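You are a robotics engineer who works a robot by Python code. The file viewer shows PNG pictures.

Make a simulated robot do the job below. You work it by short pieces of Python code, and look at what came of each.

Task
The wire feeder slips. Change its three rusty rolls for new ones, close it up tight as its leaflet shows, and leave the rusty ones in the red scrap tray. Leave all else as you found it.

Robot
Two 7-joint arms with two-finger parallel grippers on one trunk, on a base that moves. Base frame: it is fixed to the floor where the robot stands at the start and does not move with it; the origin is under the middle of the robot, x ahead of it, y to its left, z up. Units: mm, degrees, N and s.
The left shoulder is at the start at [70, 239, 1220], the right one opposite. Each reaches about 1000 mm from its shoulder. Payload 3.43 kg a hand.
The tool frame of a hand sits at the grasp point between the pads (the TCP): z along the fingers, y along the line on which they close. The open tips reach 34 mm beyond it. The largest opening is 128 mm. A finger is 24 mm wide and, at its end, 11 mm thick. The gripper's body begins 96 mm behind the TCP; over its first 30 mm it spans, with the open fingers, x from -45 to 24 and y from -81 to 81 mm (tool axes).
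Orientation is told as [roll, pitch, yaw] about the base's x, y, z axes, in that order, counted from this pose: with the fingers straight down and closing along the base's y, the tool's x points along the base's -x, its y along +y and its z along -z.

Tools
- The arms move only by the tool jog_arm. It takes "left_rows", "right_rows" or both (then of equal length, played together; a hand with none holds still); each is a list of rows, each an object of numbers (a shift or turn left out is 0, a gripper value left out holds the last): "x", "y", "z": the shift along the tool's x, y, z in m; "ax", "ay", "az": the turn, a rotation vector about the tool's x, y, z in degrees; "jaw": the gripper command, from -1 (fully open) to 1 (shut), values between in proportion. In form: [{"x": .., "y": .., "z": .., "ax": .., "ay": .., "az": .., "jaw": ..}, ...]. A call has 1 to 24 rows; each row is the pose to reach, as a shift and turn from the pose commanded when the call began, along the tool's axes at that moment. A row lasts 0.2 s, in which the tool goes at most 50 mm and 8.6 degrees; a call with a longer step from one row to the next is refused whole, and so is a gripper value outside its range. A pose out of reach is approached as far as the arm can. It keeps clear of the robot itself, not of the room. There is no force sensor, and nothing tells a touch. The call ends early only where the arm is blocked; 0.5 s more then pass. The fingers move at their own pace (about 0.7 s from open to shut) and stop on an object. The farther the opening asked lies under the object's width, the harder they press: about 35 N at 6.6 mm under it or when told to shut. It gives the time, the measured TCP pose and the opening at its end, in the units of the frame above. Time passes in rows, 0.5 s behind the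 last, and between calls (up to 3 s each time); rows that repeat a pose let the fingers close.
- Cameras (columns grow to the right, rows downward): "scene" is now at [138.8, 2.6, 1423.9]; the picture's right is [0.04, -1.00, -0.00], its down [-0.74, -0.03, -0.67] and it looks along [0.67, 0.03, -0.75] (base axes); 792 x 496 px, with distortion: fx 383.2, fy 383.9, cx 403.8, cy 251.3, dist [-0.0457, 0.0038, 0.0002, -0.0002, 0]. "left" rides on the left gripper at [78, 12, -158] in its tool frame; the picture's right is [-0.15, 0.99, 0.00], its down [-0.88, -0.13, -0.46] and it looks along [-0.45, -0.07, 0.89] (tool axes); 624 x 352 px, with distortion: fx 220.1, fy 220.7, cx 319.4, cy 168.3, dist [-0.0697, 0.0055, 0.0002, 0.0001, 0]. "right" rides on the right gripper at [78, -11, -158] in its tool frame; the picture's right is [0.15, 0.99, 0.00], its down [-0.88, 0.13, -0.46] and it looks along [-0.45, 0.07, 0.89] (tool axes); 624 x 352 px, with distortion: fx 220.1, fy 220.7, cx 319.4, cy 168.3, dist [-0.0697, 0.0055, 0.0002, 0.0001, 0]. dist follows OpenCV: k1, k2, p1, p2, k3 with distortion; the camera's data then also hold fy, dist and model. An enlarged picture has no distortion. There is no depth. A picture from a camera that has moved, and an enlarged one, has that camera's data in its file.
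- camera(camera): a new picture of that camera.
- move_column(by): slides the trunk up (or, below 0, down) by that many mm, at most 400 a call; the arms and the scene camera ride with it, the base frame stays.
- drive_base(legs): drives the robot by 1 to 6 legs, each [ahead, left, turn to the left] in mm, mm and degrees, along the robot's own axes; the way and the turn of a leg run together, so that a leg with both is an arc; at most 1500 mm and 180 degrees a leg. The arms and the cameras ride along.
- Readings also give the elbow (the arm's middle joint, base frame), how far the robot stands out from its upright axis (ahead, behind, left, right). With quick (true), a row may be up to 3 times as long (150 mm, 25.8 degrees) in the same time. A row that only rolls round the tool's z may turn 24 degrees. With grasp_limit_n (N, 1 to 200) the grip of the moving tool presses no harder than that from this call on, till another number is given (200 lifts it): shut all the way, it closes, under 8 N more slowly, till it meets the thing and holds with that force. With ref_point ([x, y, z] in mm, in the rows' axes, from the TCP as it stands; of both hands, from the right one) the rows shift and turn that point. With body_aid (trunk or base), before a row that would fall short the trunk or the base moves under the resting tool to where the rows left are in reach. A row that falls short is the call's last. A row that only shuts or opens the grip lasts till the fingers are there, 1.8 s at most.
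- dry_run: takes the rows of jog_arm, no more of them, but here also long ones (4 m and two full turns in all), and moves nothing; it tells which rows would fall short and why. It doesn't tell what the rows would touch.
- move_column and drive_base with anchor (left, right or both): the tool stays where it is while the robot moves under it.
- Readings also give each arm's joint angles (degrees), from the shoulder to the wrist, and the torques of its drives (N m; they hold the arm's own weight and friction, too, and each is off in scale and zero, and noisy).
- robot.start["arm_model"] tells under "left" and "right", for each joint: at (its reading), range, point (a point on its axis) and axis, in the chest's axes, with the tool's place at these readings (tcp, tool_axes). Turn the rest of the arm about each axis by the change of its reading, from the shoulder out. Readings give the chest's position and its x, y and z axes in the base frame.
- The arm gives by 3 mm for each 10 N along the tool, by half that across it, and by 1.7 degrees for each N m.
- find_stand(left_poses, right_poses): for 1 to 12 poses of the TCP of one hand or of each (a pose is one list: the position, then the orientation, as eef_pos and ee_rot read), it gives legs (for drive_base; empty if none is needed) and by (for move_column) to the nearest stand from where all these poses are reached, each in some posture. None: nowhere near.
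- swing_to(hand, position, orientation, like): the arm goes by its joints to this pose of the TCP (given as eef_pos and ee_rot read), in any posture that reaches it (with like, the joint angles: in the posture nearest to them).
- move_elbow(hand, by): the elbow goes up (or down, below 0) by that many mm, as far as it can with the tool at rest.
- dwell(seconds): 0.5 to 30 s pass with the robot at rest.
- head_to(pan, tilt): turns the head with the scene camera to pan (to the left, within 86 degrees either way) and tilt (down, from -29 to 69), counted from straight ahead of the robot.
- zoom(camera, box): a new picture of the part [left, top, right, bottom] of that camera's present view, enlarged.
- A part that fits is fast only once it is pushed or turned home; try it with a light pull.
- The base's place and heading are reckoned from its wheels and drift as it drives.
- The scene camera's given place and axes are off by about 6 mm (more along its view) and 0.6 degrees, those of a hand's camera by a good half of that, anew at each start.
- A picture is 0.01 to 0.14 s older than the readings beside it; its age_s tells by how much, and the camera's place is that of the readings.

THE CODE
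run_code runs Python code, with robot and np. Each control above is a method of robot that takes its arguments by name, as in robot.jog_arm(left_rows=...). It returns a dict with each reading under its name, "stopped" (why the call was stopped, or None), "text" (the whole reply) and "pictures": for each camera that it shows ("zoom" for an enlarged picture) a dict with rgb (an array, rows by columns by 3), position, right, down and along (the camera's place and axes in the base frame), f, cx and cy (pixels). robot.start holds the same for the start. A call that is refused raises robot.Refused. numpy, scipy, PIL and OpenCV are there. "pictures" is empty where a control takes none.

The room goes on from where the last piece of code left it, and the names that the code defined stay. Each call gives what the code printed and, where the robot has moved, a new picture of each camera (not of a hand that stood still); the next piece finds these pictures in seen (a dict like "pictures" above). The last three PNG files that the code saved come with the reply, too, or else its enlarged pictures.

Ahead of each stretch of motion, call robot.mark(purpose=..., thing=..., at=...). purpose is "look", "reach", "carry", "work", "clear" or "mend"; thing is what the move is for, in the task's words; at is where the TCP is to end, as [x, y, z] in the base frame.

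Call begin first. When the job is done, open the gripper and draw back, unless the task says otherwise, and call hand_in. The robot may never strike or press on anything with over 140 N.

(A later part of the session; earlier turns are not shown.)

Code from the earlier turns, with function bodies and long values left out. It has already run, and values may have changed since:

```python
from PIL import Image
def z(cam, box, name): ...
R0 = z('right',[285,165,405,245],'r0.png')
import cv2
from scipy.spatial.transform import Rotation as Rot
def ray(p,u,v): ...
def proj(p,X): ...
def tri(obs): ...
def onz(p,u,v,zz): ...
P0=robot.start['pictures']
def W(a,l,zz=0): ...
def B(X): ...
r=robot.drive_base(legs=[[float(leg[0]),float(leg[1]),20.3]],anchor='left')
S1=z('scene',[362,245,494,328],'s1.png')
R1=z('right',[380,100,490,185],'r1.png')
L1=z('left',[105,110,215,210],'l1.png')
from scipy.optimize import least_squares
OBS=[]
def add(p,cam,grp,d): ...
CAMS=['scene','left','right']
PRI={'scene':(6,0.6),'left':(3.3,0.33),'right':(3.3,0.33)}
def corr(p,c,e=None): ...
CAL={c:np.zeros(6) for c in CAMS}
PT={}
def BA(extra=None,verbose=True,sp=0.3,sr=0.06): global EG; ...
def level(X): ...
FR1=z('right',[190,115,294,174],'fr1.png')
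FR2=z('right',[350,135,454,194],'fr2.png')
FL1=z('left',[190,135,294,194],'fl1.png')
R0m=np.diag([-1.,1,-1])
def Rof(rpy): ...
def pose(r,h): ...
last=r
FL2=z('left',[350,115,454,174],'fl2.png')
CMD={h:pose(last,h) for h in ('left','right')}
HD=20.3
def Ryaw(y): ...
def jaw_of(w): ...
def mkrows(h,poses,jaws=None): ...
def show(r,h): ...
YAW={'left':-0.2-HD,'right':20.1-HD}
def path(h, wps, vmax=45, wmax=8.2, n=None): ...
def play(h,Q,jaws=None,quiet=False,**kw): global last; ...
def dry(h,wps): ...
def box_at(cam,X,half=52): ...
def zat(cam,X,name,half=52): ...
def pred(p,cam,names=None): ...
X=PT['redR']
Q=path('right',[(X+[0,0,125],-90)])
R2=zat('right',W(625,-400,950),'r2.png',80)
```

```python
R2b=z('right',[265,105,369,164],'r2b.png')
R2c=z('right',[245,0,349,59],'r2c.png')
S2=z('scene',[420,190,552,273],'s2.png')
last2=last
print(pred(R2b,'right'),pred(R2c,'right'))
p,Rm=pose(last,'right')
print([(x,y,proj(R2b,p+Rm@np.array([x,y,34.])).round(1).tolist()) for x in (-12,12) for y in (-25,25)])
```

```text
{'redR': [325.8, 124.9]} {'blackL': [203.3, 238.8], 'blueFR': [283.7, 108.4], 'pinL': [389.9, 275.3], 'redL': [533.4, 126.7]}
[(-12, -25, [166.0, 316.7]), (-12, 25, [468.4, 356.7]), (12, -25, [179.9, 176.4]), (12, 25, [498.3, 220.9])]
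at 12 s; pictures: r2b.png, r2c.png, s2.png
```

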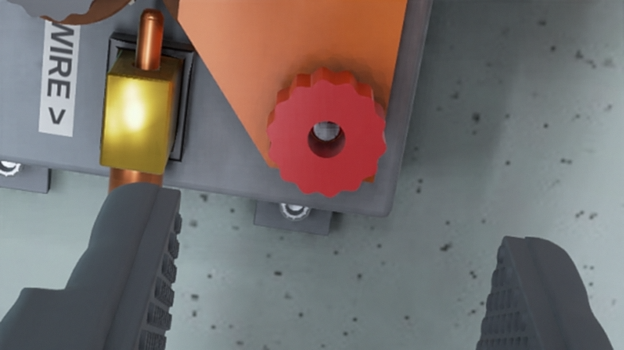

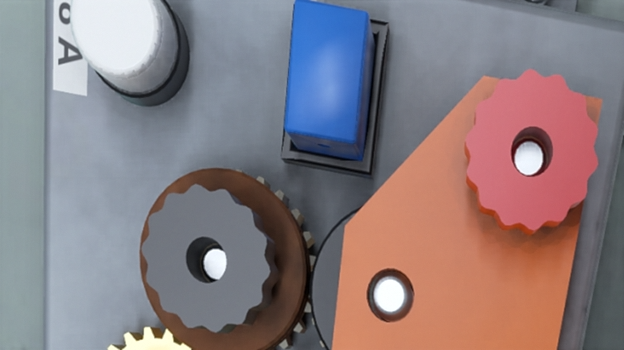

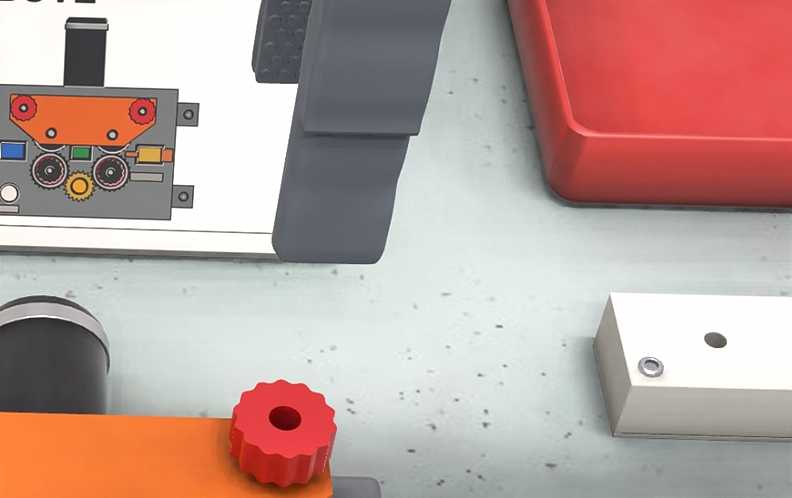

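```python
add(R2,'right','r2',dict(pinL=(354,87.5),pinR=(330,282),blackL=(228,62),blackR=(215.5,269.5),yellow=(187,161)))
add(R2b,'right','r2',dict(redR=(326.5,139.5)))
add(R2c,'right','r2',dict(redL=(532,149),pinL=(389.5,295),blackL=(206,259.5),blueFR=(284,131)))
FOBS=[]  # (pic, cam, tool pose, opening, sx, sy, u, v)
def addf(p,cam,r,d):
    for (sx,sy),(u,v) in d.items(): FOBS.append((p,cam,pose(r,cam),r[cam+'_grip_width'],sx,sy,u,v))
r1=dict(right_eef_pos=[769.1,-387.8,1163.2],right_ee_rot=[0.0,0.2,20.1],right_grip_width=128.1,left_eef_pos=[653.9,190.5,1156.1],left_ee_rot=[-0.3,0.1,-0.2],left_grip_width=128.1)
addf(FR1,'right',r1,{(1,-1):(381,99),(-1,-1):(380.5,235)})
addf(FR2,'right',r1,{(1,1):(231,94),(-1,1):(191,216)})
addf(FL1,'left',r1,{(1,-1):(342,75),(-1,-1):(384,204)})
addf(FL2,'left',r1,{(1,1):(212,77),(-1,1):(212,215)})
addf(R2b,'right',last2,{(1,-1):(180.5,190),(1,1):(504,237)})
FP=np.array([11.5,0.3,0.0])
def BA(extra=None,verbose=True,sp=0.35,sr=0.08):
    from collections import Counter
    global EG,FP
    cnt=Counter(k for k,g in set((o[3],o[2]) for o in OBS))
    names=sorted(k for k in cnt if cnt[k]>=2)
    ob=[o for o in OBS if o[3] in names]
    grps=sorted(set(o[2] for o in ob))
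    X0=[tri([(corr(o[0],CAL[o[1]]),o[4],o[5]) for o in ob if o[3]==k])[0] for k in names]
    x0=np.concatenate([np.concatenate([CAL[c] for c in CAMS]),np.zeros(6*len(grps)),np.concatenate(X0),FP])
    ng=len(grps)
    def un(x):
        return {c:x[6*i:6*i+6] for i,c in enumerate(CAMS)},{g:x[18+6*i:24+6*i] for i,g in enumerate(grps)},{k:x[18+6*ng+3*i:21+6*ng+3*i] for i,k in enumerate(names)},x[-3:]
    def res(x):
        C,E,X,F=un(x);r=[];cache={}
        for p,cam,g,k,u,v in ob:
            key=(id(p),g)
            if key not in cache: cache[key]=corr(p,C[cam],E[g])
            r+=list((proj(cache[key],X[k])-[u,v])/1.0)
        for p,cam,(tp,tR),w,sx,sy,u,v in FOBS:
            key=(id(p),'f')
            if key not in cache: cache[key]=corr(p,C[cam])
            r+=list((proj(cache[key],tp+tR@np.array([sx*F[0],sy*(w/2+F[1]),34+F[2]]))-[u,v])/1.3)
        r+=[(F[0]-11.5)/1,(F[1]-0.3)/0.7,F[2]/0.7]
        for c in CAMS: r+=list(C[c][:3]/PRI[c][0])+list(C[c][3:]/PRI[c][1])
        for g in grps: r+=list(E[g][:3]/sp)+list(E[g][3:]/sr)
        if extra: r+=list(extra(X))
        return np.array(r)
    s=least_squares(res,x0,loss='soft_l1',f_scale=2.0)
    C,E,X,F=un(s.x);FP=F.copy()
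    cov=np.linalg.inv(s.jac.T@s.jac);sd=np.sqrt(np.diag(cov));Cs,Es,Xs,Fs=un(sd)
    CAL.update({c:C[c].copy() for c in CAMS});PT.update({k:X[k].copy() for k in names});EG=E
    if verbose:
        with np.printoptions(precision=2,suppress=True):
            for c in CAMS: print(c,C[c],'+-',Cs[c])
            print('F',F,Fs)
            for k in names: print(k,B(X[k]),'+-',Xs[k])
            rr=res(s.x)[:2*len(ob)].reshape(-1,2)
            print('rms',np.sqrt((rr**2).mean()),[(o[2],o[3],np.round(e,1).tolist()) for o,e in zip(ob,rr) if np.abs(e).max()>2])
            print('fing',res(s.x)[2*len(ob):2*len(ob)+2*len(FOBS)])
BA(level)
X=PT['redR']
Q=path('right',[(X+[0,0,55],-180)])
play('right',Q,[jaw_of(w) for w in np.linspace(50,40,len(Q))])
R3=zat('right',PT['redR'],'r3.png',52)
R3b=zat('right',W(625,-400,950),'r3b.png',80)
S3=zat('scene',PT['redR']+[0,0,10],'s3.png',66)
last3=last
print(pred(R3,'right'),pred(R3b,'right'))
```

```text
scene [-2.9   1.71 -8.56 -0.75  0.15  0.39] +- [3.17 3.57 2.22 0.35 0.3  0.18]
left [0.22 1.48 0.42 0.04 0.2  0.16] +- [0.64 0.84 1.56 0.22 0.16 0.09]
right [-3.79 -1.15 -2.46  0.49  0.22  0.04] +- [0.74 0.9  1.61 0.23 0.18 0.11]
F [11.75  0.77  0.11] [0.13 0.47 0.68]
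blackL [ 590.3  -367.27  954.64] +- [0.71 0.65 1.58]
blackR [ 589.78 -431.24  954.56] +- [0.69 0.66 1.58]
blueBL [ 618.06 -315.64  936.15] +- [0.85 0.81 1.82]
blueFL [ 603.59 -315.3   936.08] +- [0.85 0.81 1.81]
blueFR [ 602.8  -339.56  937.64] +- [0.75 0.7  1.68]
footBL [ 654.82 -289.45  869.31] +- [1.05 0.84 2.02]
pinL [ 630.09 -367.66  941.24] +- [0.7  0.66 1.64]
pinR [ 629.57 -431.71  941.24] +- [0.7  0.66 1.64]
redL [ 656.44 -337.63  957.72] +- [0.7  0.68 1.67]
redR [ 655.32 -461.92  957.69] +- [0.71 0.67 1.67]
white [ 564.2  -325.02  934.72] +- [0.81 0.73 1.66]
yellow [ 573.71 -399.1   932.52] +- [0.75 0.69 1.64]
rms 0.5204868111736431 []
fing [-1.25 -1.16 -2.08 -0.86 -2.12 -3.03 -1.58 -0.48  0.07 -0.27 -0.03  0.12
 -0.55 -0.52  0.58  0.89 11.5   6.23 12.22  4.74]
t 15.3 right [ 653.7  -459.75 1015.  ] rot [   0.    -0.2 -179.8] w 40.0 j [101.1, 27.9, -99.2, 113.8, -82.6, 82.5, 84.4] tq [22.03, -0.84, 9.42, -1.37, 0.01, 0.21, -0.15] err [-1.62  2.17  2.31] stopped None
{'pinR': [135.0, 249.7], 'redR': [313.4, 176.6]} {'blackL': [202.8, 272.4], 'blackR': [412.3, 300.2], 'blueBL': [49.7, 142.1], 'blueFL': [53.4, 184.6], 'blueFR': [130.7, 199.4], 'pinL': [216.8, 135.5], 'pinR': [431.0, 166.7], 'redL': [79.7, 49.3], 'redR': [544.5, 120.2], 'white': [96.8, 292.4], 'yellow': [321.0, 293.1]}
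at 15 s; pictures: scene, right, r3.png, r3b.png, s3.png
```

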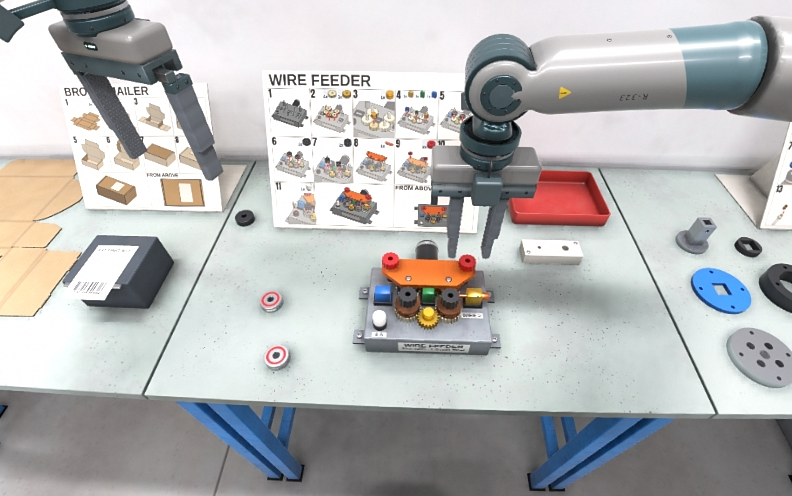

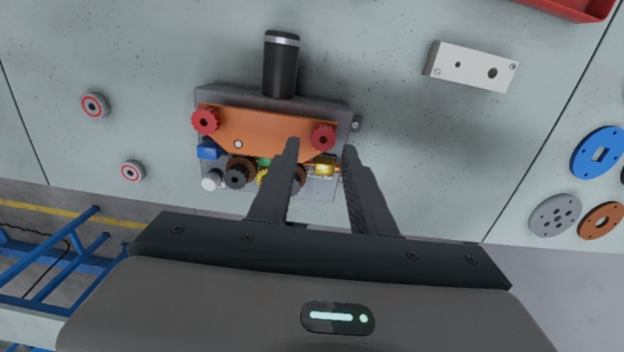

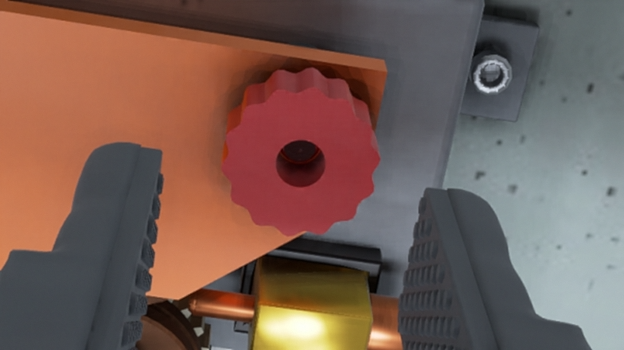

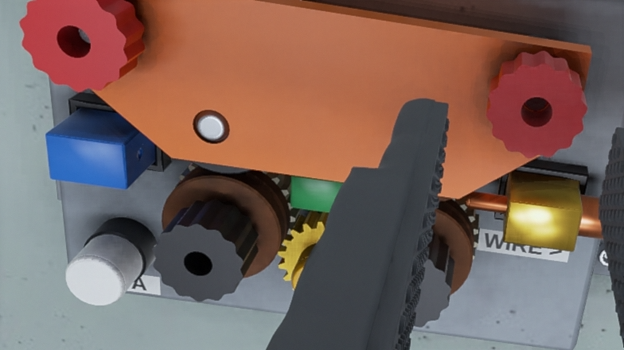

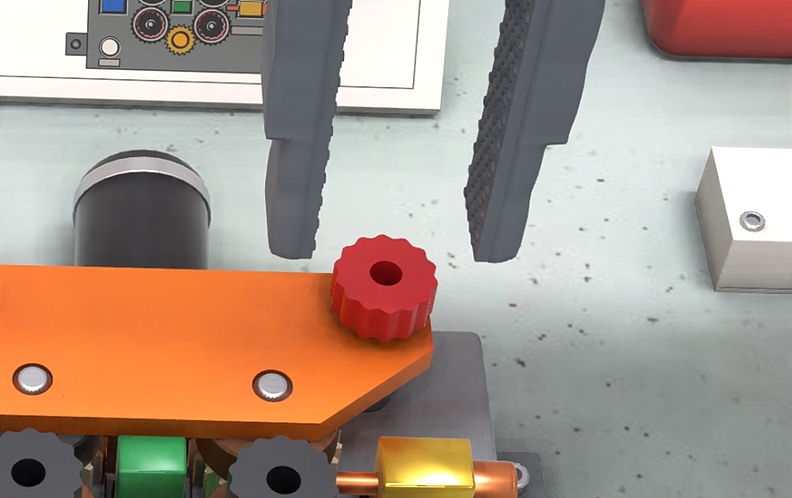

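```python
rr=robot.camera(camera='right');print(rr['text']);print([k for k in rr])
with np.printoptions(precision=3,suppress=True):
    for P,r_ in ((FR1,r1),(R2b,last2),(R3,last3),(rr['pictures']['right'],last3),(R0,robot.start)):
        p,Rm=pose(r_,'right');print(Rm.T@(P['position']-p),Rm.T@P['along'],Rm.T@P['right'],P['f'],P['cx'],P['cy'])
print(last3['text'])
```

```text
taken
['stopped', 'text', 'taken', 'pictures']
[  77.655   -9.907 -158.83 ] [-0.452  0.07   0.889] [ 0.147  0.989 -0.003] 1272.4 770.6 316.4
[  78.625  -12.097 -157.27 ] [-0.453  0.067  0.889] [ 0.145  0.989 -0.   ] 1294.7 326.3 375.3
[  76.532  -12.283 -157.868] [-0.451  0.067  0.89 ] [ 0.147  0.989 -0.   ] 1309.4 277.8 332.5
[  76.532  -12.283 -157.868] [-0.451  0.067  0.89 ] [ 0.147  0.989 -0.   ] 220.1 319.4 168.3
[  77.198  -11.266 -159.266] [-0.45   0.067  0.891] [ 0.144  0.99  -0.002] 947.8 198.7 14.3
time: 15.3
left_eef_pos: [653.7, 192.7, 1153.9]
left_ee_rot: [-0.3, 0.1, -0.2]
left_grip_width: 128.1
left_joint angles: [104.6, 55.4, -82.7, 106.8, -76.0, 105.7, -146.4]
left_joint torques: [17.79, -5.19, 6.24, -1.97, 0.1, -0.34, 0.17]
left_elbow: [362.0, 342.5, 1295.7]
right_eef_pos: [772.6, -204.4, 1015.0]
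right_ee_rot: [0.0, -0.2, -159.5]
right_grip_width: 40.0
right_joint angles: [101.1, 27.9, -99.2, 113.8, -82.6, 82.5, 84.4]
right_joint torques: [22.03, -0.84, 9.42, -1.37, 0.01, 0.21, -0.15]
right_elbow: [822.6, -540.1, 1294.2]
right joints allow a turn about the tool's z of: [90.0, -250.0]
trunk travel left (down, up): [-701.0, 239.0]
robot x, y, heading: [248.5, -310.8, 20.1]
stands out: [626.0, 299.0, 651.0, 480.0]
chest position: [255.8, -307.0, 1221.2]
chest axes: [[0.9388, 0.3443, -0.0041], [-0.3443, 0.9388, -0.0009], [0.0036, 0.0023, 1.0]]
head pan, tilt: [2.2, 47.9]
at 15 s; pictures: none, as the robot has not moved
```

```python
def orth(M):
    U,_,Vt=np.linalg.svd(M);return U@Vt
def camR(p): return orth(np.stack([p['right'],p['down'],p['along']],1))
MT={'right':np.array([77.8,-11.4,-158.2]),'left':np.array([77.8,11.6,-158.2])}
def mR(s):
    al=np.array([-0.4515,0.0675*s,0.8897]);ri=np.array([0.146*s,0.9893,0]);return orth(np.stack([ri,np.cross(al,ri),al],1))
MR={'right':mR(1),'left':mR(-1)}
GR={}   # group -> dict(cam, cmd, meas[])
def rv(w): return Rot.from_rotvec(np.radians(w)).as_matrix()
def tool_from_cam(p,h):
    Rt=camR(p)@MR[h].T; return p['position']-Rt@MT[h],Rt
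def grp(g,cam,p,cmd=None,r=None):
    if cam=='scene': GR[g]=dict(cam=cam,cmd=(np.array(p['position']),camR(p)),meas=[])
    else: GR[g]=dict(cam=cam,cmd=cmd if cmd is not None else CMD[cam],meas=[tool_from_cam(p,cam),pose(r if r is not None else last,cam)])
grp('s1','scene',S1);grp('s2','scene',S2);grp('s3','scene',S3)
grp('r1','right',R1,pose(r1,'right'),r1);grp('l1','left',L1,pose(r1,'left'),r1)
grp('r2','right',R2,(W(658.57,-459.62,961.34+125),Ryaw(-90)),last2)
grp('r3','right',R3)
add(R3,'right','r3',dict(redR=(300.5,163.5),footBR=(493,73)))
add(R3b,'right','r3',dict(redL=(74.5,41),pinL=(211,126.5),blackL=(198,263),white=(93,281)))
add(S2,'scene','s2',dict(redR=(284.5,418.5)))
add(S3,'scene','s3',dict(redR=(386,272.5),pinL=(32,378),pinR=(272,384),blackL=(28,472),blackR=(283.5,480)))
addf(R3,'right',last3,{(1,-1):(162,150),(1,1):(425,188)})
G={'left':np.zeros(6),'right':np.zeros(6)}
CEN=W(600,-400,1000)
SC0=(np.mean([GR[g]['cmd'][0] for g in ('s1','s2','s3')],0),orth(sum(GR[g]['cmd'][1] for g in ('s1','s2','s3'))))
def applyG(g,T): return CEN+rv(g[3:])@(T[0]-CEN)+g[:3],rv(g[3:])@T[1]
def toolpose(h,cmd,Gh,e):
    p,Rm=applyG(Gh,cmd);return p+e[:3],rv(e[3:])@Rm
def campose(cam,T,c):
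    if cam=='scene': p,Rm=T
    else: p,Rm=T[0]+T[1]@MT[cam],T[1]@MR[cam]
    return p+Rm@c[:3],Rm@rv(c[3:])
def withpose(p,T):
    q=dict(p);q['position']=T[0];q['right'],q['down'],q['along']=T[1].T;return q
def gpose(g,C,Gs,e):
    d=GR[g];cam=d['cam']
    T=(SC0[0]+e[:3],rv(e[3:])@SC0[1]) if cam=='scene' else toolpose(cam,d['cmd'],Gs[cam],e)
    return T,campose(cam,T,C[cam])
EG={}
def BA(extra=None,verbose=True,sp=0.35,sr=0.07,only=None):
    from collections import Counter
    global EG,FP
    cnt=Counter(k for k,g in set((o[3],o[2]) for o in OBS))
    names=sorted(k for k in cnt if cnt[k]>=2)
    ob=[o for o in OBS if o[3] in names]
    grps=sorted(set(o[2] for o in ob));ng=len(grps)
    X0=[PT[k] if k in PT else tri([(withpose(o[0],gpose(o[2],CAL,G,np.zeros(6))[1]),o[4],o[5]) for o in ob if o[3]==k])[0] for k in names]
    x0=np.concatenate([CAL[c] for c in CAMS]+[G['left'],G['right']]+[EG.get(g,np.zeros(6)) for g in grps]+X0+[FP])
    def un(x):
        return {c:x[6*i:6*i+6] for i,c in enumerate(CAMS)},{'left':x[18:24],'right':x[24:30]},{g:x[30+6*i:36+6*i] for i,g in enumerate(grps)},{k:x[30+6*ng+3*i:33+6*ng+3*i] for i,k in enumerate(names)},x[-3:]
    I3=(np.zeros(3),np.eye(3))
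    def res(x):
        C,Gs,E,X,F=un(x);r=[]
        gp={g:gpose(g,C,Gs,E[g]) for g in grps}
        for p,cam,g,k,u,v in ob: r+=list((proj(withpose(p,gp[g][1]),X[k])-[u,v])/1.0)
        cp={h:campose(h,I3,C[h]) for h in ('left','right')}
        for p,cam,_,w,sx,sy,u,v in FOBS:
            r+=list((proj(withpose(p,cp[cam]),np.array([sx*F[0],sy*(w/2+F[1]),34+F[2]]))-[u,v])/1.3)
        r+=[(F[0]-11.5)/1,(F[1]-0.3)/0.7,F[2]/0.7]
        for c in CAMS: r+=list(C[c][:3]/PRI[c][0])+list(C[c][3:]/PRI[c][1])
        for h in Gs: r+=list(Gs[h][:3]/3)+list(Gs[h][3:]/0.3)
        for g in grps:
            k=GR[g].get('loose',1)
            r+=list(E[g][:3]/sp/k)+list(E[g][3:]/sr/k)
            for m in GR[g]['meas']:
                T=gp[g][0];dR=m[1]@T[1].T
                r+=list((m[0]-T[0])/0.9)+list(np.degrees(np.array([dR[2,1]-dR[1,2],dR[0,2]-dR[2,0],dR[1,0]-dR[0,1]])/2)/0.15)
        if extra: r+=list(extra(X))
        return np.array(r)
    s=least_squares(res,x0,loss='soft_l1',f_scale=2.0)
    C,Gs,E,X,F=un(s.x);FP=F.copy()
    sd=np.sqrt(np.diag(np.linalg.inv(s.jac.T@s.jac)));Cs,Gsd,Es,Xs,Fs=un(sd)
    CAL.update({c:C[c].copy() for c in CAMS});PT.update({k:X[k].copy() for k in names});EG={g:E[g].copy() for g in E};G.update({h:Gs[h].copy() for h in Gs})
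    if verbose:
        with np.printoptions(precision=2,suppress=True):
            for c in CAMS: print(c,C[c],'+-',Cs[c])
            print('G',G,'F',F,Fs)
            for g in grps[-40:]: 
                if only is None or g in only: print(g,E[g])
            for k in names:
                if only is None or k in only: print(k,B(X[k]),'+-',Xs[k])
            rr=res(s.x)[:2*len(ob)].reshape(-1,2)
            print('rms',np.sqrt((rr**2).mean()),[(o[2],o[3],np.round(e,1).tolist()) for o,e in zip(ob,rr) if np.abs(e).max()>2])
            print('fing',res(s.x)[2*len(ob):2*len(ob)+2*len(FOBS)])
BA(level)
```

```text
scene [-2.64  2.33 -7.45 -0.64  0.19  0.37] +- [2.88 3.36 1.81 0.32 0.27 0.16]
left [ 1.51 -0.28  2.24 -0.13  0.28  0.21] +- [0.63 0.8  0.82 0.21 0.16 0.09]
right [-1.02 -2.1  -2.81  0.1  -0.03 -0.07] +- [0.34 0.58 0.88 0.13 0.08 0.08]
G {'left': array([ 0.17,  0.83, -1.25,  0.01,  0.03,  0.02]), 'right': array([-2.26,  1.23,  1.81,  0.12,  0.14,  0.13])} F [11.62  0.74  0.02] [0.08 0.15 0.67]
l1 [ 0.    0.01 -0.02  0.01  0.    0.  ]
r1 [ 0.21 -0.12 -0.23 -0.03 -0.04 -0.03]
r2 [ 0.17  0.57 -0.13  0.07 -0.02 -0.05]
r3 [-0.49 -0.33  0.44 -0.05  0.03  0.06]
s1 [-0.04 -0.09  0.04 -0.03  0.   -0.02]
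s2 [-0.07  0.03 -0.06  0.01  0.04  0.01]
s3 [ 0.09  0.06  0.02  0.02 -0.03  0.  ]
blackL [ 591.86 -367.54  953.17] +- [0.54 0.49 1.07]
blackR [ 591.29 -431.72  953.14] +- [0.52 0.5  1.08]
blueBL [ 619.85 -315.89  934.5 ] +- [0.67 0.69 1.32]
blueFL [ 605.38 -315.53  934.34] +- [0.68 0.69 1.32]
blueFR [ 604.38 -339.86  936.22] +- [0.58 0.54 1.17]
footBL [ 656.83 -289.78  867.56] +- [0.9  0.69 1.53]
footBR [ 654.94 -510.39  866.89] +- [0.53 0.57 1.62]
pinL [ 631.8  -367.94  939.84] +- [0.51 0.49 1.1 ]
pinR [ 631.3  -432.13  939.91] +- [0.52 0.49 1.11]
redL [ 658.18 -337.89  956.4 ] +- [0.52 0.52 1.08]
redR [ 657.17 -462.43  956.45] +- [0.46 0.48 1.09]
white [ 566.03 -325.11  932.79] +- [0.62 0.57 1.12]
yellow [ 575.17 -399.55  931.27] +- [0.57 0.53 1.16]
rms 0.5099000730977287 []
fing [-0.36  0.66 -0.95 -0.58 -0.8  -0.29 -0.22  1.06  0.05  0.15 -0.26 -0.69
 -0.34  0.16  0.55  0.28 -0.08  0.32 -0.22 -0.71  0.77  0.11  0.34 -0.61]
at 15 s; pictures: none, as the robot has not moved
```

```python
def cp(p,g): return withpose(p,gpose(g,CAL,G,EG.get(g,np.zeros(6)))[1])
def now(p,cam):
    T=SC0 if cam=='scene' else toolpose(cam,CMD[cam],G[cam],np.zeros(6))
    return withpose(p,campose(cam,T,CAL[cam]))
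def tocmd(h,X): return CEN+rv(G[h][3:]).T@(np.array(X)-G[h][:3]-CEN)
def tcp(h): return applyG(G[h],CMD[h])[0]
def zat(cam,X,name,half=None):
    half=half or (66 if cam=='scene' else 52)
    Wd,Hh=(792,496) if cam=='scene' else (624,352)
    u,v=proj(now(P0[cam],cam),X);hh=half*Hh/Wd
    u=np.clip(u,half,Wd-half);v=np.clip(v,hh,Hh-hh)
    return z(cam,[int(round(b)) for b in (u-half,v-hh,u+half,v+hh)],name)
def pred(p,cam,names=None):
    q=now(p,cam);Hh,Wd=p['rgb'].shape[:2];o={}
    for k in (names or PT):
        uv=proj(q,PT[k])
        if 0<uv[0]<Wd and 0<uv[1]<Hh:o[k]=uv.round(1).tolist()
    return o
def over(q,items,name,s=2):
    im=cv2.resize(q['rgb'],None,fx=s,fy=s,interpolation=cv2.INTER_CUBIC).copy()
    for X,rad in items:
        if rad>0:
            pts=np.array([proj(q,np.array(X)+rad*np.array([np.cos(t),np.sin(t),0])) for t in np.linspace(0,2*np.pi,60)])
            for u,v in pts: cv2.circle(im,(int(round((u+.5)*s-.5)),int(round((v+.5)*s-.5))),1,(0,255,0),-1)
        else:
            u,v=proj(q,X);cv2.drawMarker(im,(int(round((u+.5)*s-.5)),int(round((v+.5)*s-.5))),(0,255,255),cv2.MARKER_CROSS,10,1)
    Image.fromarray(im).save(name)
def at(k,zz): return np.r_[PT[k][:2],zz]
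q=cp(R3,'r3');print(np.linalg.norm(onz(q,222,155,956.4)-onz(q,381,165,956.4)))
q=cp(S1,'s1')
over(q,[(PT['redR'],13.5),(at('redR',941),13.5),(PT['redL'],13.5),(at('redL',941),13.5),(PT['blackL'],13),(at('blackL',932),13),(at('blackL',932),20),(at('blackL',918),20),(PT['blackR'],13),(at('blackR',932),13),(at('blackR',932),20),(at('blackR',918),20)],'o.png')
```

```text
27.926545475607785
at 15 s; pictures: o.png
```

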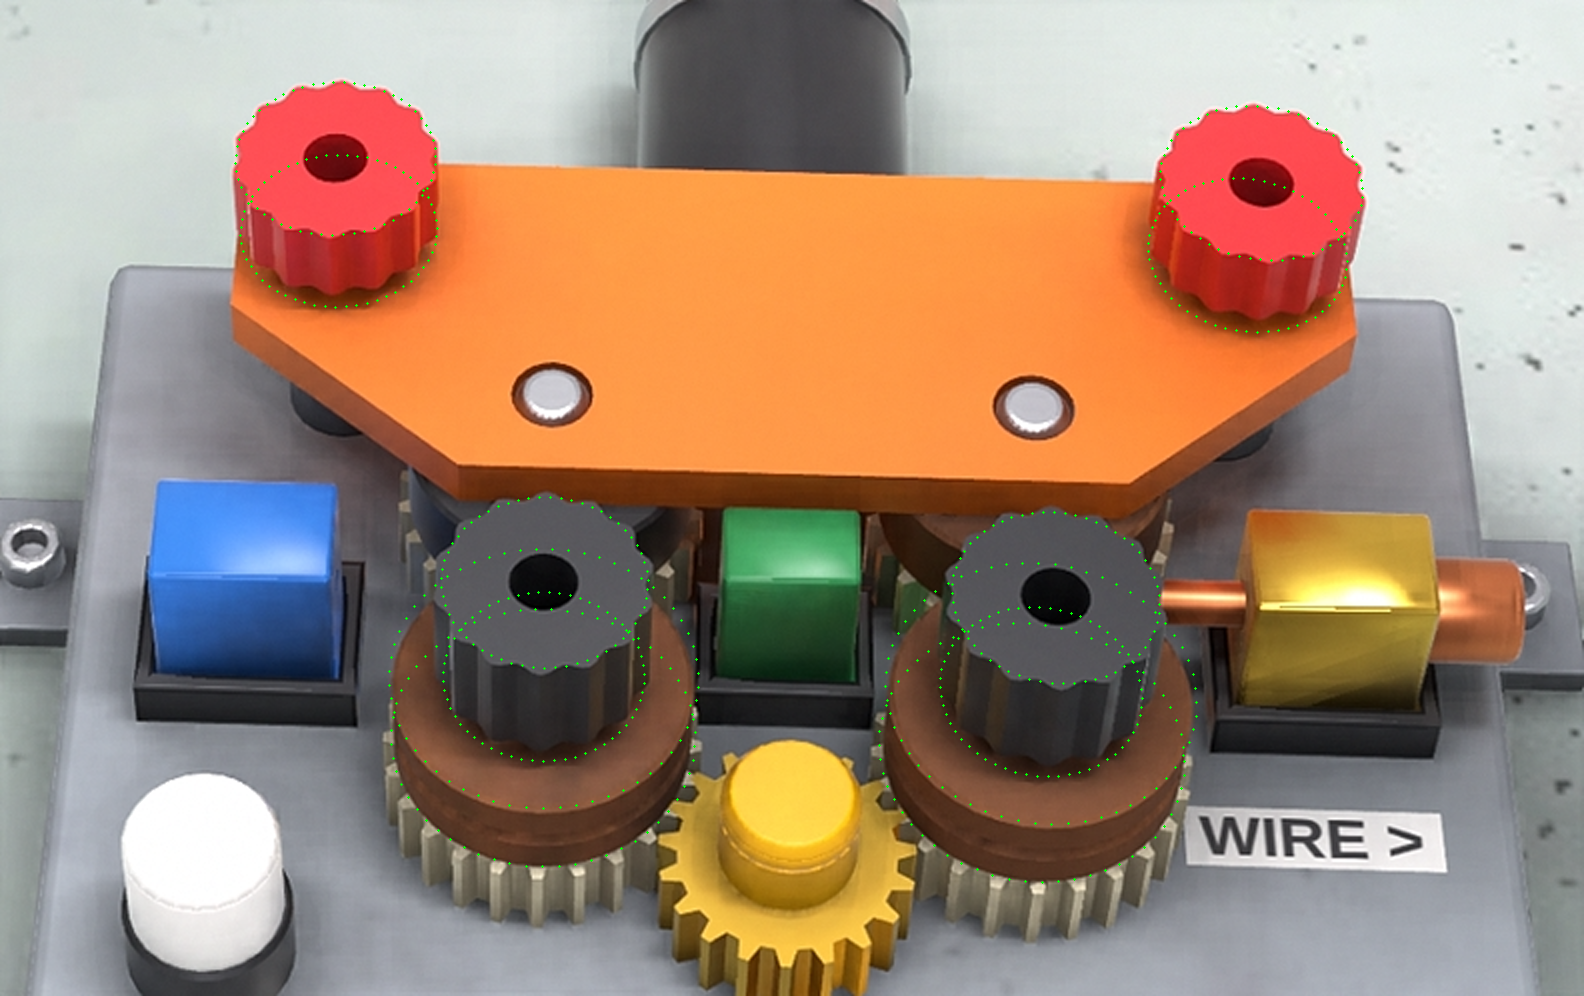

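```python
def goto(h,wps,w0=None,w1=None,**kw):
    pk={k:kw.pop(k) for k in ('vmax','wmax','n') if k in kw}
    Q=path(h,[(tocmd(h,p),y) for p,y in wps],**pk)
    J=None
    if w1 is not None: J=[jaw_of(w) for w in np.linspace(w0,w1,len(Q)+1)[1:]]
    return play(h,Q,J,**kw)
def here(h): return np.r_[CMD[h][0],YAW[h]]
def grip(h,j,**kw): return play(h,[here(h)],[j],**kw)
def mark(purpose,thing,X): robot.mark(purpose=purpose,thing=thing,at=[round(float(v),1) for v in X])
GZ_RED=978.8
mark('reach','right red nut',at('redR',GZ_RED))
goto('right',[(at('redR',998),-190),(at('redR',GZ_RED),-200)],vmax=14)
A1=zat('right',PT['redR'],'a1.png');grp('a1','right',A1);print(pred(A1,'right'))
grip('right',1.0)
A2=zat('right',PT['redR'],'a2.png')
A3=zat('scene',PT['redR'],'a3.png')
```

```text
t 16.8 right [ 656.07 -460.84  978.2 ] rot [  -0.2    0.1 -200. ] w 40.0 j [99.0, 27.9, -102.3, 113.8, -86.3, 79.2, 104.6] tq [21.93, -1.08, 9.28, -0.93, 0.0, 0.19, -0.13] err [-2.68  3.72  0.95] stopped None
{'pinR': [167.2, 301.7], 'redR': [309.1, 176.5]}
t 17.3 right [ 656.42 -460.75  977.9 ] rot [  -0.2    0.  -200.1] w 24.5 j [99.0, 27.9, -102.3, 113.7, -86.2, 79.2, 104.6] tq [22.74, 0.24, 9.86, -0.48, -0.12, 0.17, -0.2] err [-2.33  3.81  0.65] stopped None
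at 17 s; pictures: scene, right, a1.png, a2.png, a3.png
```

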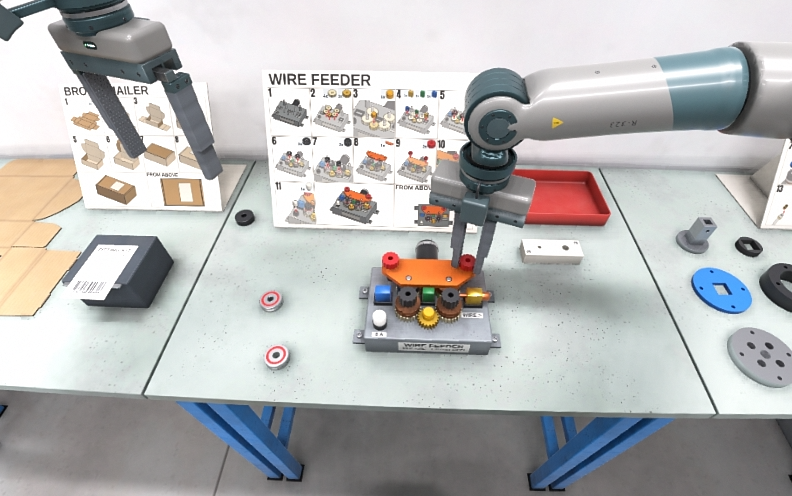

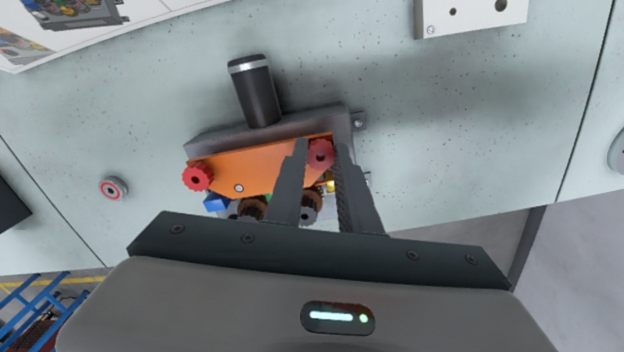

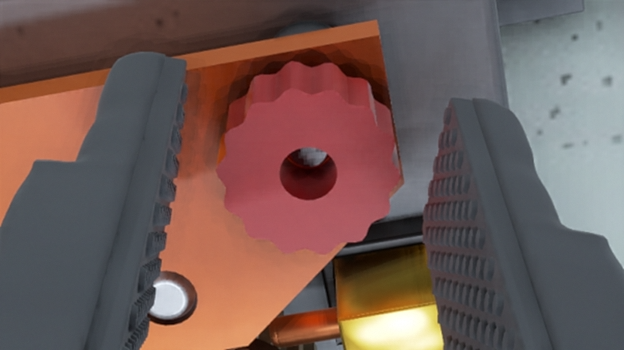

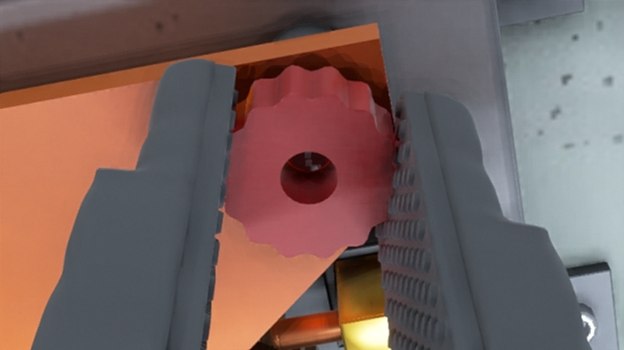

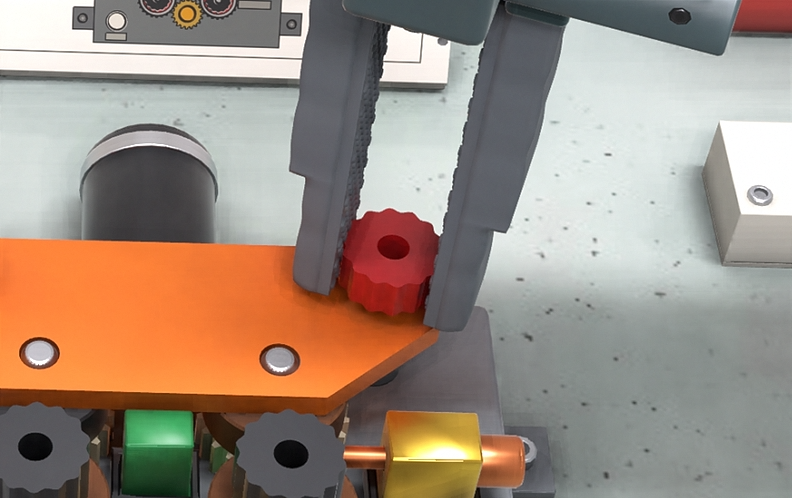

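```python
def roll_list(y0,y1,step=22,soft=True):
    d=y1-y0;n=int(np.ceil(abs(d)/step))+(1 if soft else 0)
    w=np.ones(n)
    if soft and n>=3: w[0]=0.4;w[-1]=0.6
    return y0+np.cumsum(w)/w.sum()*d
def roll(h,y1,dz=0,jaw=None,step=22,**kw):
    p=CMD[h][0];y0=YAW[h];ys=roll_list(y0,y1,step)
    Q=[np.r_[p+[0,0,dz*(y-y0)/(y1-y0)],y] for y in ys]
    return play(h,Q,None if jaw is None else [jaw]*len(Q),**kw)
mark('work','right red nut',at('redR',GZ_RED+1))
try:
    roll('right',60,dz=1.0)
except robot.Refused as e:
    print('refused',e); roll('right',60)
A2=zat('right',PT['redR'],'a2.png')
A3=zat('scene',PT['redR'],'a3.png')
print(pred(A2,'right'),pred(A3,'scene'))
print(last['text'])
```

```text
t 20.6 right [ 657.18 -461.57  979.9 ] rot [ 0.3 -0.3 60.1] w 24.5 j [95.2, 28.6, -97.7, 113.6, -87.9, 83.0, -155.8] tq [23.3, 0.66, 8.95, 0.48, 0.55, 1.27, -0.28] err [-1.57  2.99  1.65] stopped None
{'pinR': [518.1, 237.1], 'redR': [314.3, 176.9]} {'blackL': [33.9, 446.2], 'blackR': [288.8, 453.8], 'pinL': [38.3, 352.0], 'pinR': [278.1, 358.4], 'redR': [391.5, 246.9], 'footBR': [516.4, 448.7]}
time: 20.6
left_eef_pos: [653.5, 193.1, 1153.7]
left_ee_rot: [-0.3, 0.1, -0.2]
left_grip_width: 128.1
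left_joint angles: [104.5, 55.4, -82.7, 107.0, -76.0, 105.6, -146.2]
left_joint torques: [17.17, -5.05, 6.15, -1.31, 0.13, -0.34, 0.05]
left_elbow: [363.3, 342.2, 1293.8]
right_eef_pos: [776.5, -204.9, 979.9]
right_ee_rot: [0.3, -0.3, 80.4]
right_grip_width: 24.5
right_joint angles: [95.2, 28.6, -97.7, 113.6, -87.9, 83.0, -155.8]
right_joint torques: [23.3, 0.66, 8.95, 0.48, 0.55, 1.27, -0.28]
right_elbow: [829.1, -539.5, 1253.5]
right joints allow a turn about the tool's z of: [330.0, -10.0]
trunk travel left (down, up): [-701.0, 239.0]
robot x, y, heading: [248.5, -310.7, 20.1]
stands out: [606.0, 299.0, 652.0, 483.0]
chest position: [256.0, -306.2, 1223.6]
chest axes: [[0.9388, 0.3444, -0.0047], [-0.3444, 0.9388, -0.0015], [0.0039, 0.003, 1.0]]
head pan, tilt: [2.2, 47.9]
at 21 s; pictures: scene, right, a2.png, a3.png
```

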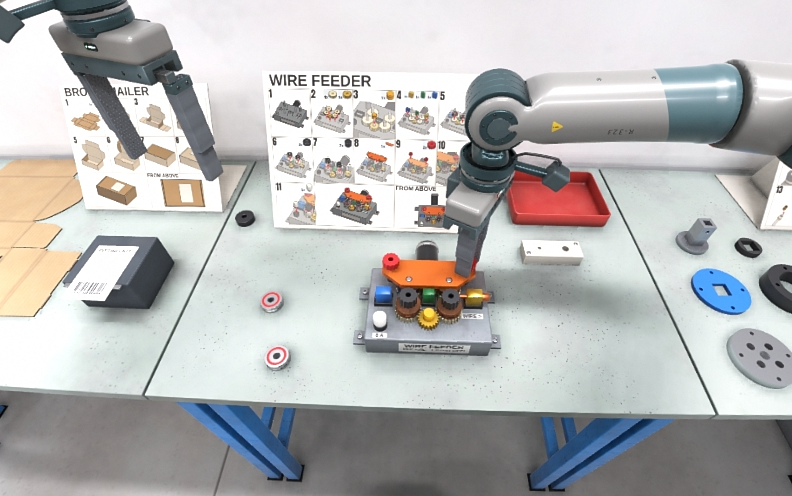

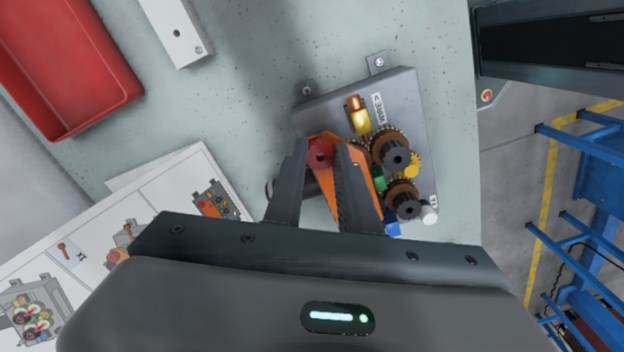

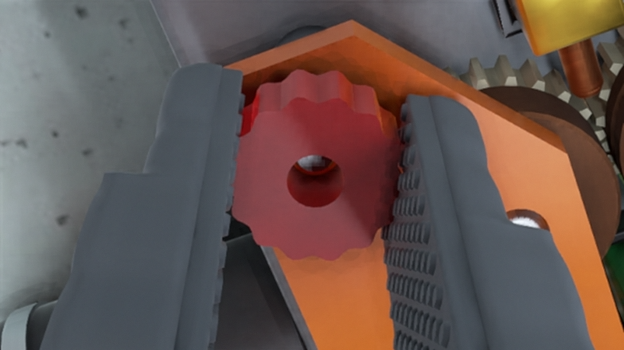

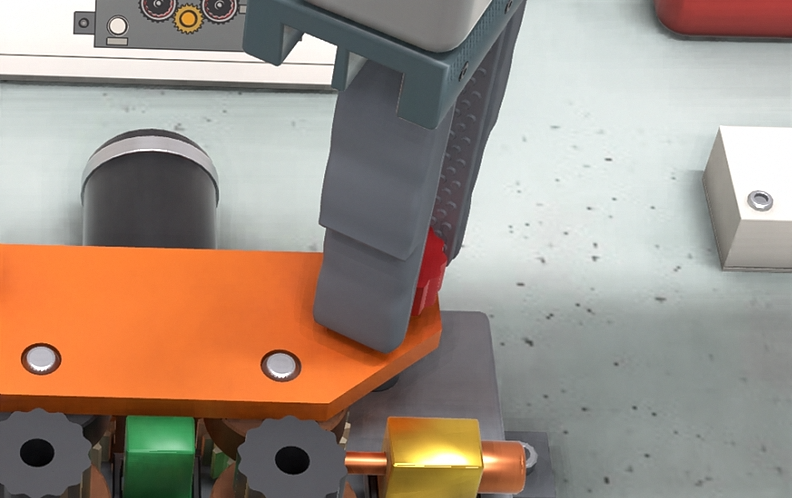

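```python
A4=z('right',[240,100,400,190],'a4.png')
play('right',[here('right')+[0,0,3,0]])
A5=z('right',[240,100,400,190],'a5.png')
```

```text
t 20.9 right [ 657.18 -461.57  979.9 ] rot [ 0.4 -0.2 60.3] w 24.5 j [95.3, 28.6, -97.7, 113.6, -87.8, 83.0, -155.8] tq [24.82, 2.0, 10.33, 0.68, 0.77, 1.57, -0.19] err [-1.57  2.99 -1.35] stopped None
at 21 s; pictures: scene, a4.png, a5.png
```

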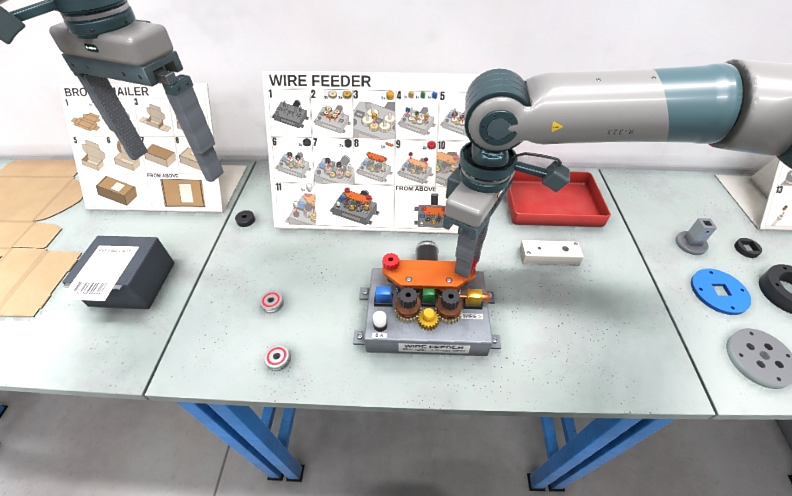

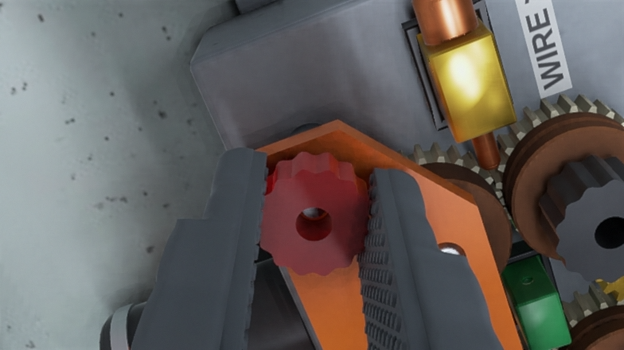

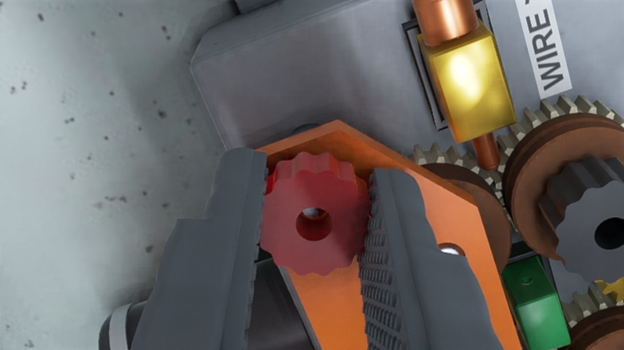

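```python
def rewind(h,y1,w=36,dz=0):
    p=CMD[h][0];y0=YAW[h];ys=roll_list(y0,y1,23)
    Q=[np.r_[p+[0,0,dz],y0]]+[np.r_[p+[0,0,dz],y] for y in ys]
    return play(h,Q,[jaw_of(w)]*len(Q))
play('right',[here('right')+[0,0,-2.5,0]],[jaw_of(36)])
roll('right',-255,step=23)
A1=zat('right',PT['redR'],'a1.png');print(pred(A1,'right'))
grip('right',1.0)
roll('right',60,dz=3.5)
A2=zat('right',PT['redR'],'a2.png');print(pred(A2,'right'))
A5=z('right',[240,100,400,190],'a5.png')
```

```text
t 22.0 right [ 656.35 -463.82  980.2 ] rot [ 0.  -0.1 60.1] w 35.6 j [95.4, 28.5, -97.8, 113.8, -88.0, 83.3, -155.4] tq [22.57, -0.35, 9.5, 0.01, -0.08, 0.19, -0.1] err [-2.4   0.74  1.45] stopped None
t 25.6 right [ 657.25 -463.41  979.  ] rot [  0.1   0.2 105. ] w 35.6 j [100.4, 27.4, -104.2, 113.4, -85.2, 77.9, 159.2] tq [22.17, -1.13, 9.48, -1.26, -0.04, 0.18, -0.13] err [-1.5   1.15  0.25] stopped None
{'pinR': [378.5, 332.3], 'redR': [314.6, 175.5]}
t 26.1 right [ 657.51 -463.29  979.  ] rot [  0.    0.2 105. ] w 24.5 j [100.4, 27.5, -104.2, 113.4, -85.3, 77.9, 159.2] tq [21.91, -0.45, 9.11, -0.42, 0.02, 0.29, -0.17] err [-1.24  1.27  0.25] stopped None
t 30.0 right [ 657.75 -462.63  980.8 ] rot [-0.1 -0.1 60.2] w 24.5 j [95.5, 28.4, -97.2, 113.8, -87.8, 83.9, -155.4] tq [27.15, -0.29, 12.09, -0.86, -0.27, 0.49, -0.23] err [-1.    1.93 -1.45] stopped None
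{'pinR': [516.5, 236.0], 'redR': [314.2, 175.2]}
at 30 s; pictures: scene, a1.png, a2.png, a5.png
```

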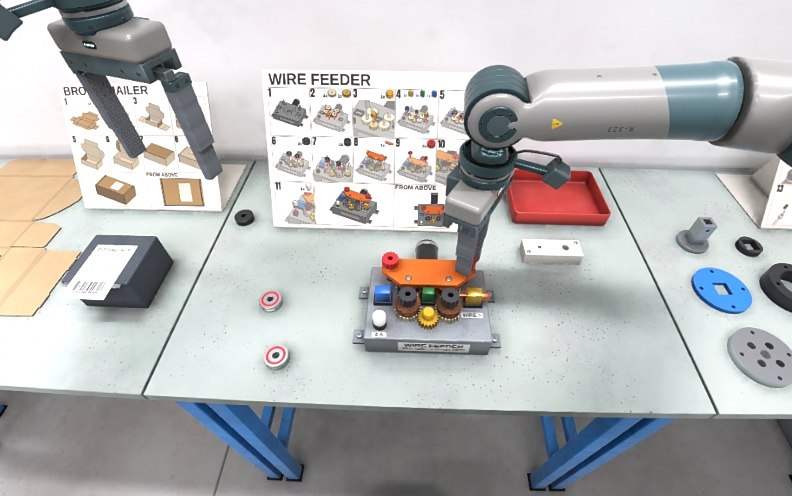

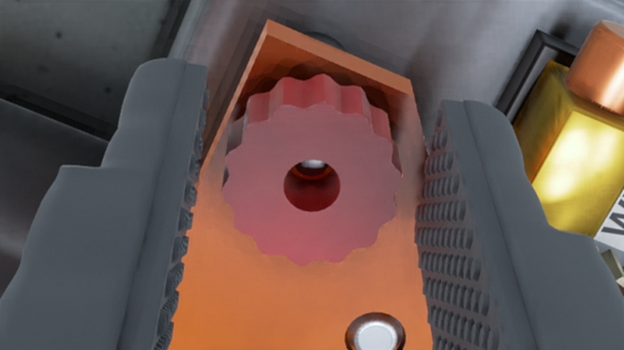

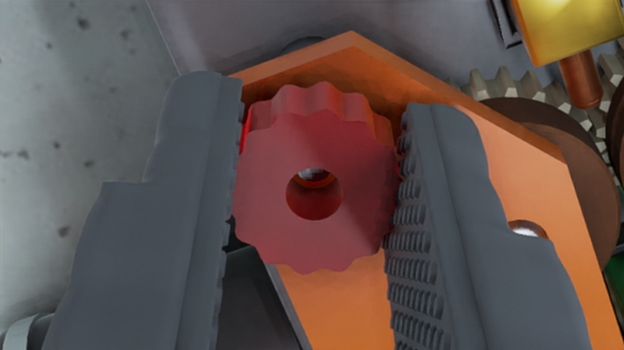

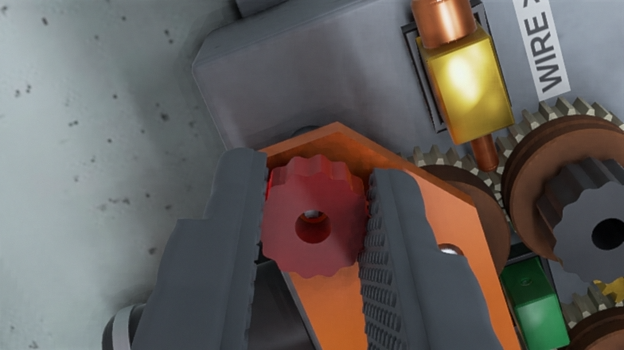

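```python
play('right',[here('right')+[0,0,-1.5,0]],[jaw_of(36)])
roll('right',-255,step=23)
A1=zat('right',PT['redR'],'a1.png');print(pred(A1,'right'))
grip('right',1.0)
roll('right',60,dz=4)
A2=zat('right',PT['redR'],'a2.png');print(pred(A2,'right'))
A5=z('right',[240,100,400,190],'a5.png')
```

```text
t 30.9 right [ 656.41 -461.92  981.2 ] rot [-0.1  0.  60.2] w 35.4 j [95.5, 28.4, -97.1, 113.6, -87.7, 84.0, -155.6] tq [22.17, -0.97, 9.45, 0.06, -0.1, 0.22, -0.12] err [-2.34  2.64  0.45] stopped None
t 34.6 right [ 658.33 -463.38  980.9 ] rot [  0.2  -0.2 105.1] w 35.4 j [100.3, 27.8, -103.7, 113.6, -85.1, 78.1, 159.0] tq [22.78, -1.35, 9.41, -1.12, -0.03, 0.22, -0.08] err [-0.42  1.18  0.15] stopped None
{'pinR': [378.1, 332.6], 'redR': [314.5, 176.0]}
t 35.4 right [ 657.14 -461.98  981.  ] rot [  0.   -0.1 105.1] w 24.2 j [100.3, 27.8, -103.7, 113.7, -85.4, 78.1, 159.2] tq [21.76, -0.5, 9.23, -0.32, 0.67, 0.53, -0.14] err [-1.61  2.58  0.25] stopped None
t 39.3 right [ 656.84 -461.34  984.3 ] rot [-0.1  0.  60. ] w 24.2 j [94.7, 28.5, -96.2, 113.8, -88.2, 84.7, -155.1] tq [26.26, 0.23, 12.68, 0.36, 0.27, 0.59, -0.15] err [-1.91  3.22 -0.45] stopped None
{'pinR': [514.5, 235.9], 'redR': [314.2, 175.0]}
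at 39 s; pictures: scene, a1.png, a2.png, a5.png
```

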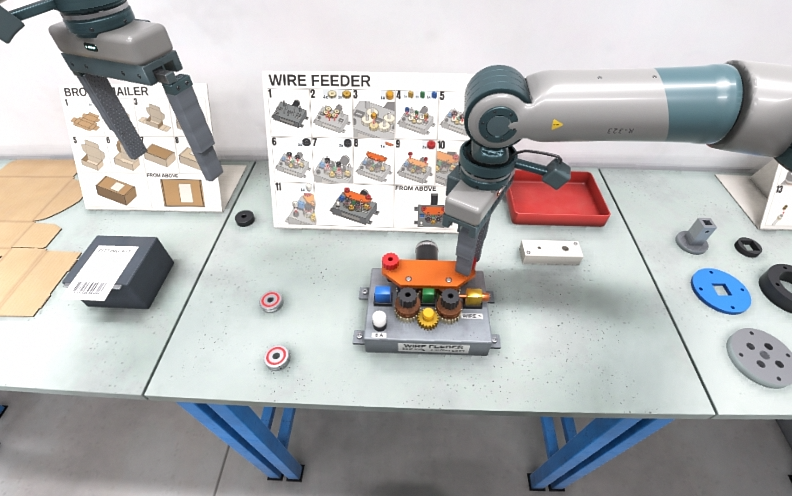

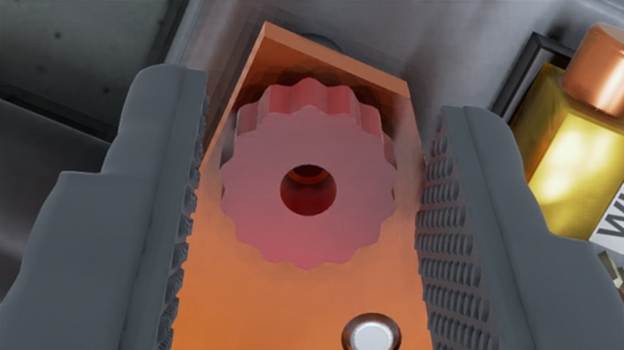

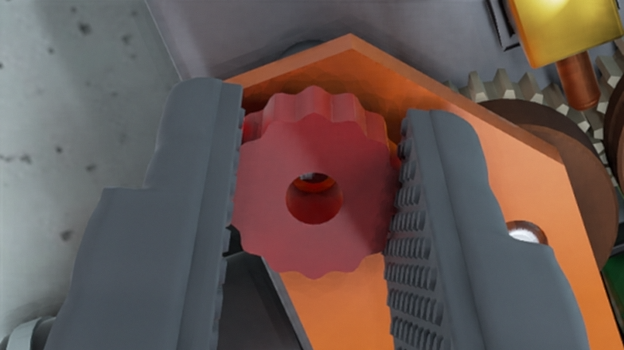

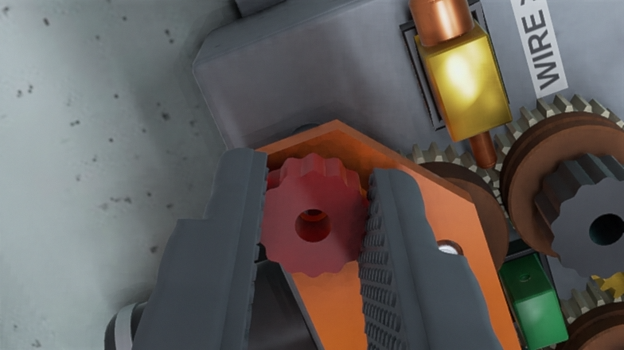

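```python
play('right',[here('right')+[0,0,-2.3,0]],[jaw_of(36)])
roll('right',-260,step=23)
A1=zat('right',PT['redR'],'a1.png');print(pred(A1,'right'))
grip('right',1.0)
roll('right',-60,dz=3.5)
A2=zat('right',PT['redR'],'a2.png');print(pred(A2,'right'))
A3=zat('scene',PT['redR'],'a3.png')
```

```text
t 40.2 right [ 655.94 -463.77  983.7 ] rot [-0.1  0.1 60. ] w 36.3 j [94.7, 28.5, -96.1, 113.7, -88.0, 84.8, -155.3] tq [22.19, -0.9, 9.66, -0.09, -0.06, 0.13, -0.18] err [-2.81  0.79  1.25] stopped None
t 43.9 right [ 657.19 -463.28  984.1 ] rot [  0.    0.1 100. ] w 36.3 j [100.6, 27.7, -103.4, 113.6, -84.8, 78.6, 164.0] tq [22.19, -1.27, 9.69, -1.07, 0.09, 0.2, -0.06] err [-1.56  1.28  1.65] stopped None
{'pinR': [395.7, 328.0], 'redR': [314.4, 177.5]}
t 44.4 right [ 657.2  -462.11  984.2 ] rot [  0.    0.1 100. ] w 24.7 j [100.6, 27.6, -103.4, 113.5, -84.9, 78.7, 164.1] tq [22.41, -2.44, 9.72, -0.06, 0.51, -0.11, -0.17] err [-1.55  2.45  1.75] stopped None
t 47.3 right [ 656.72 -461.08  985.1 ] rot [  0.2   0.4 -59.9] w 24.6 j [96.2, 28.6, -97.9, 114.0, -87.3, 82.8, -35.3] tq [23.59, 1.06, 9.36, 0.77, 0.38, 1.7, -0.23] err [-2.03  3.48 -0.85] stopped None
{'redR': [314.4, 175.7], 'footBR': [176.7, 167.8]}
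at 47 s; pictures: scene, right, a1.png, a2.png, a3.png
```

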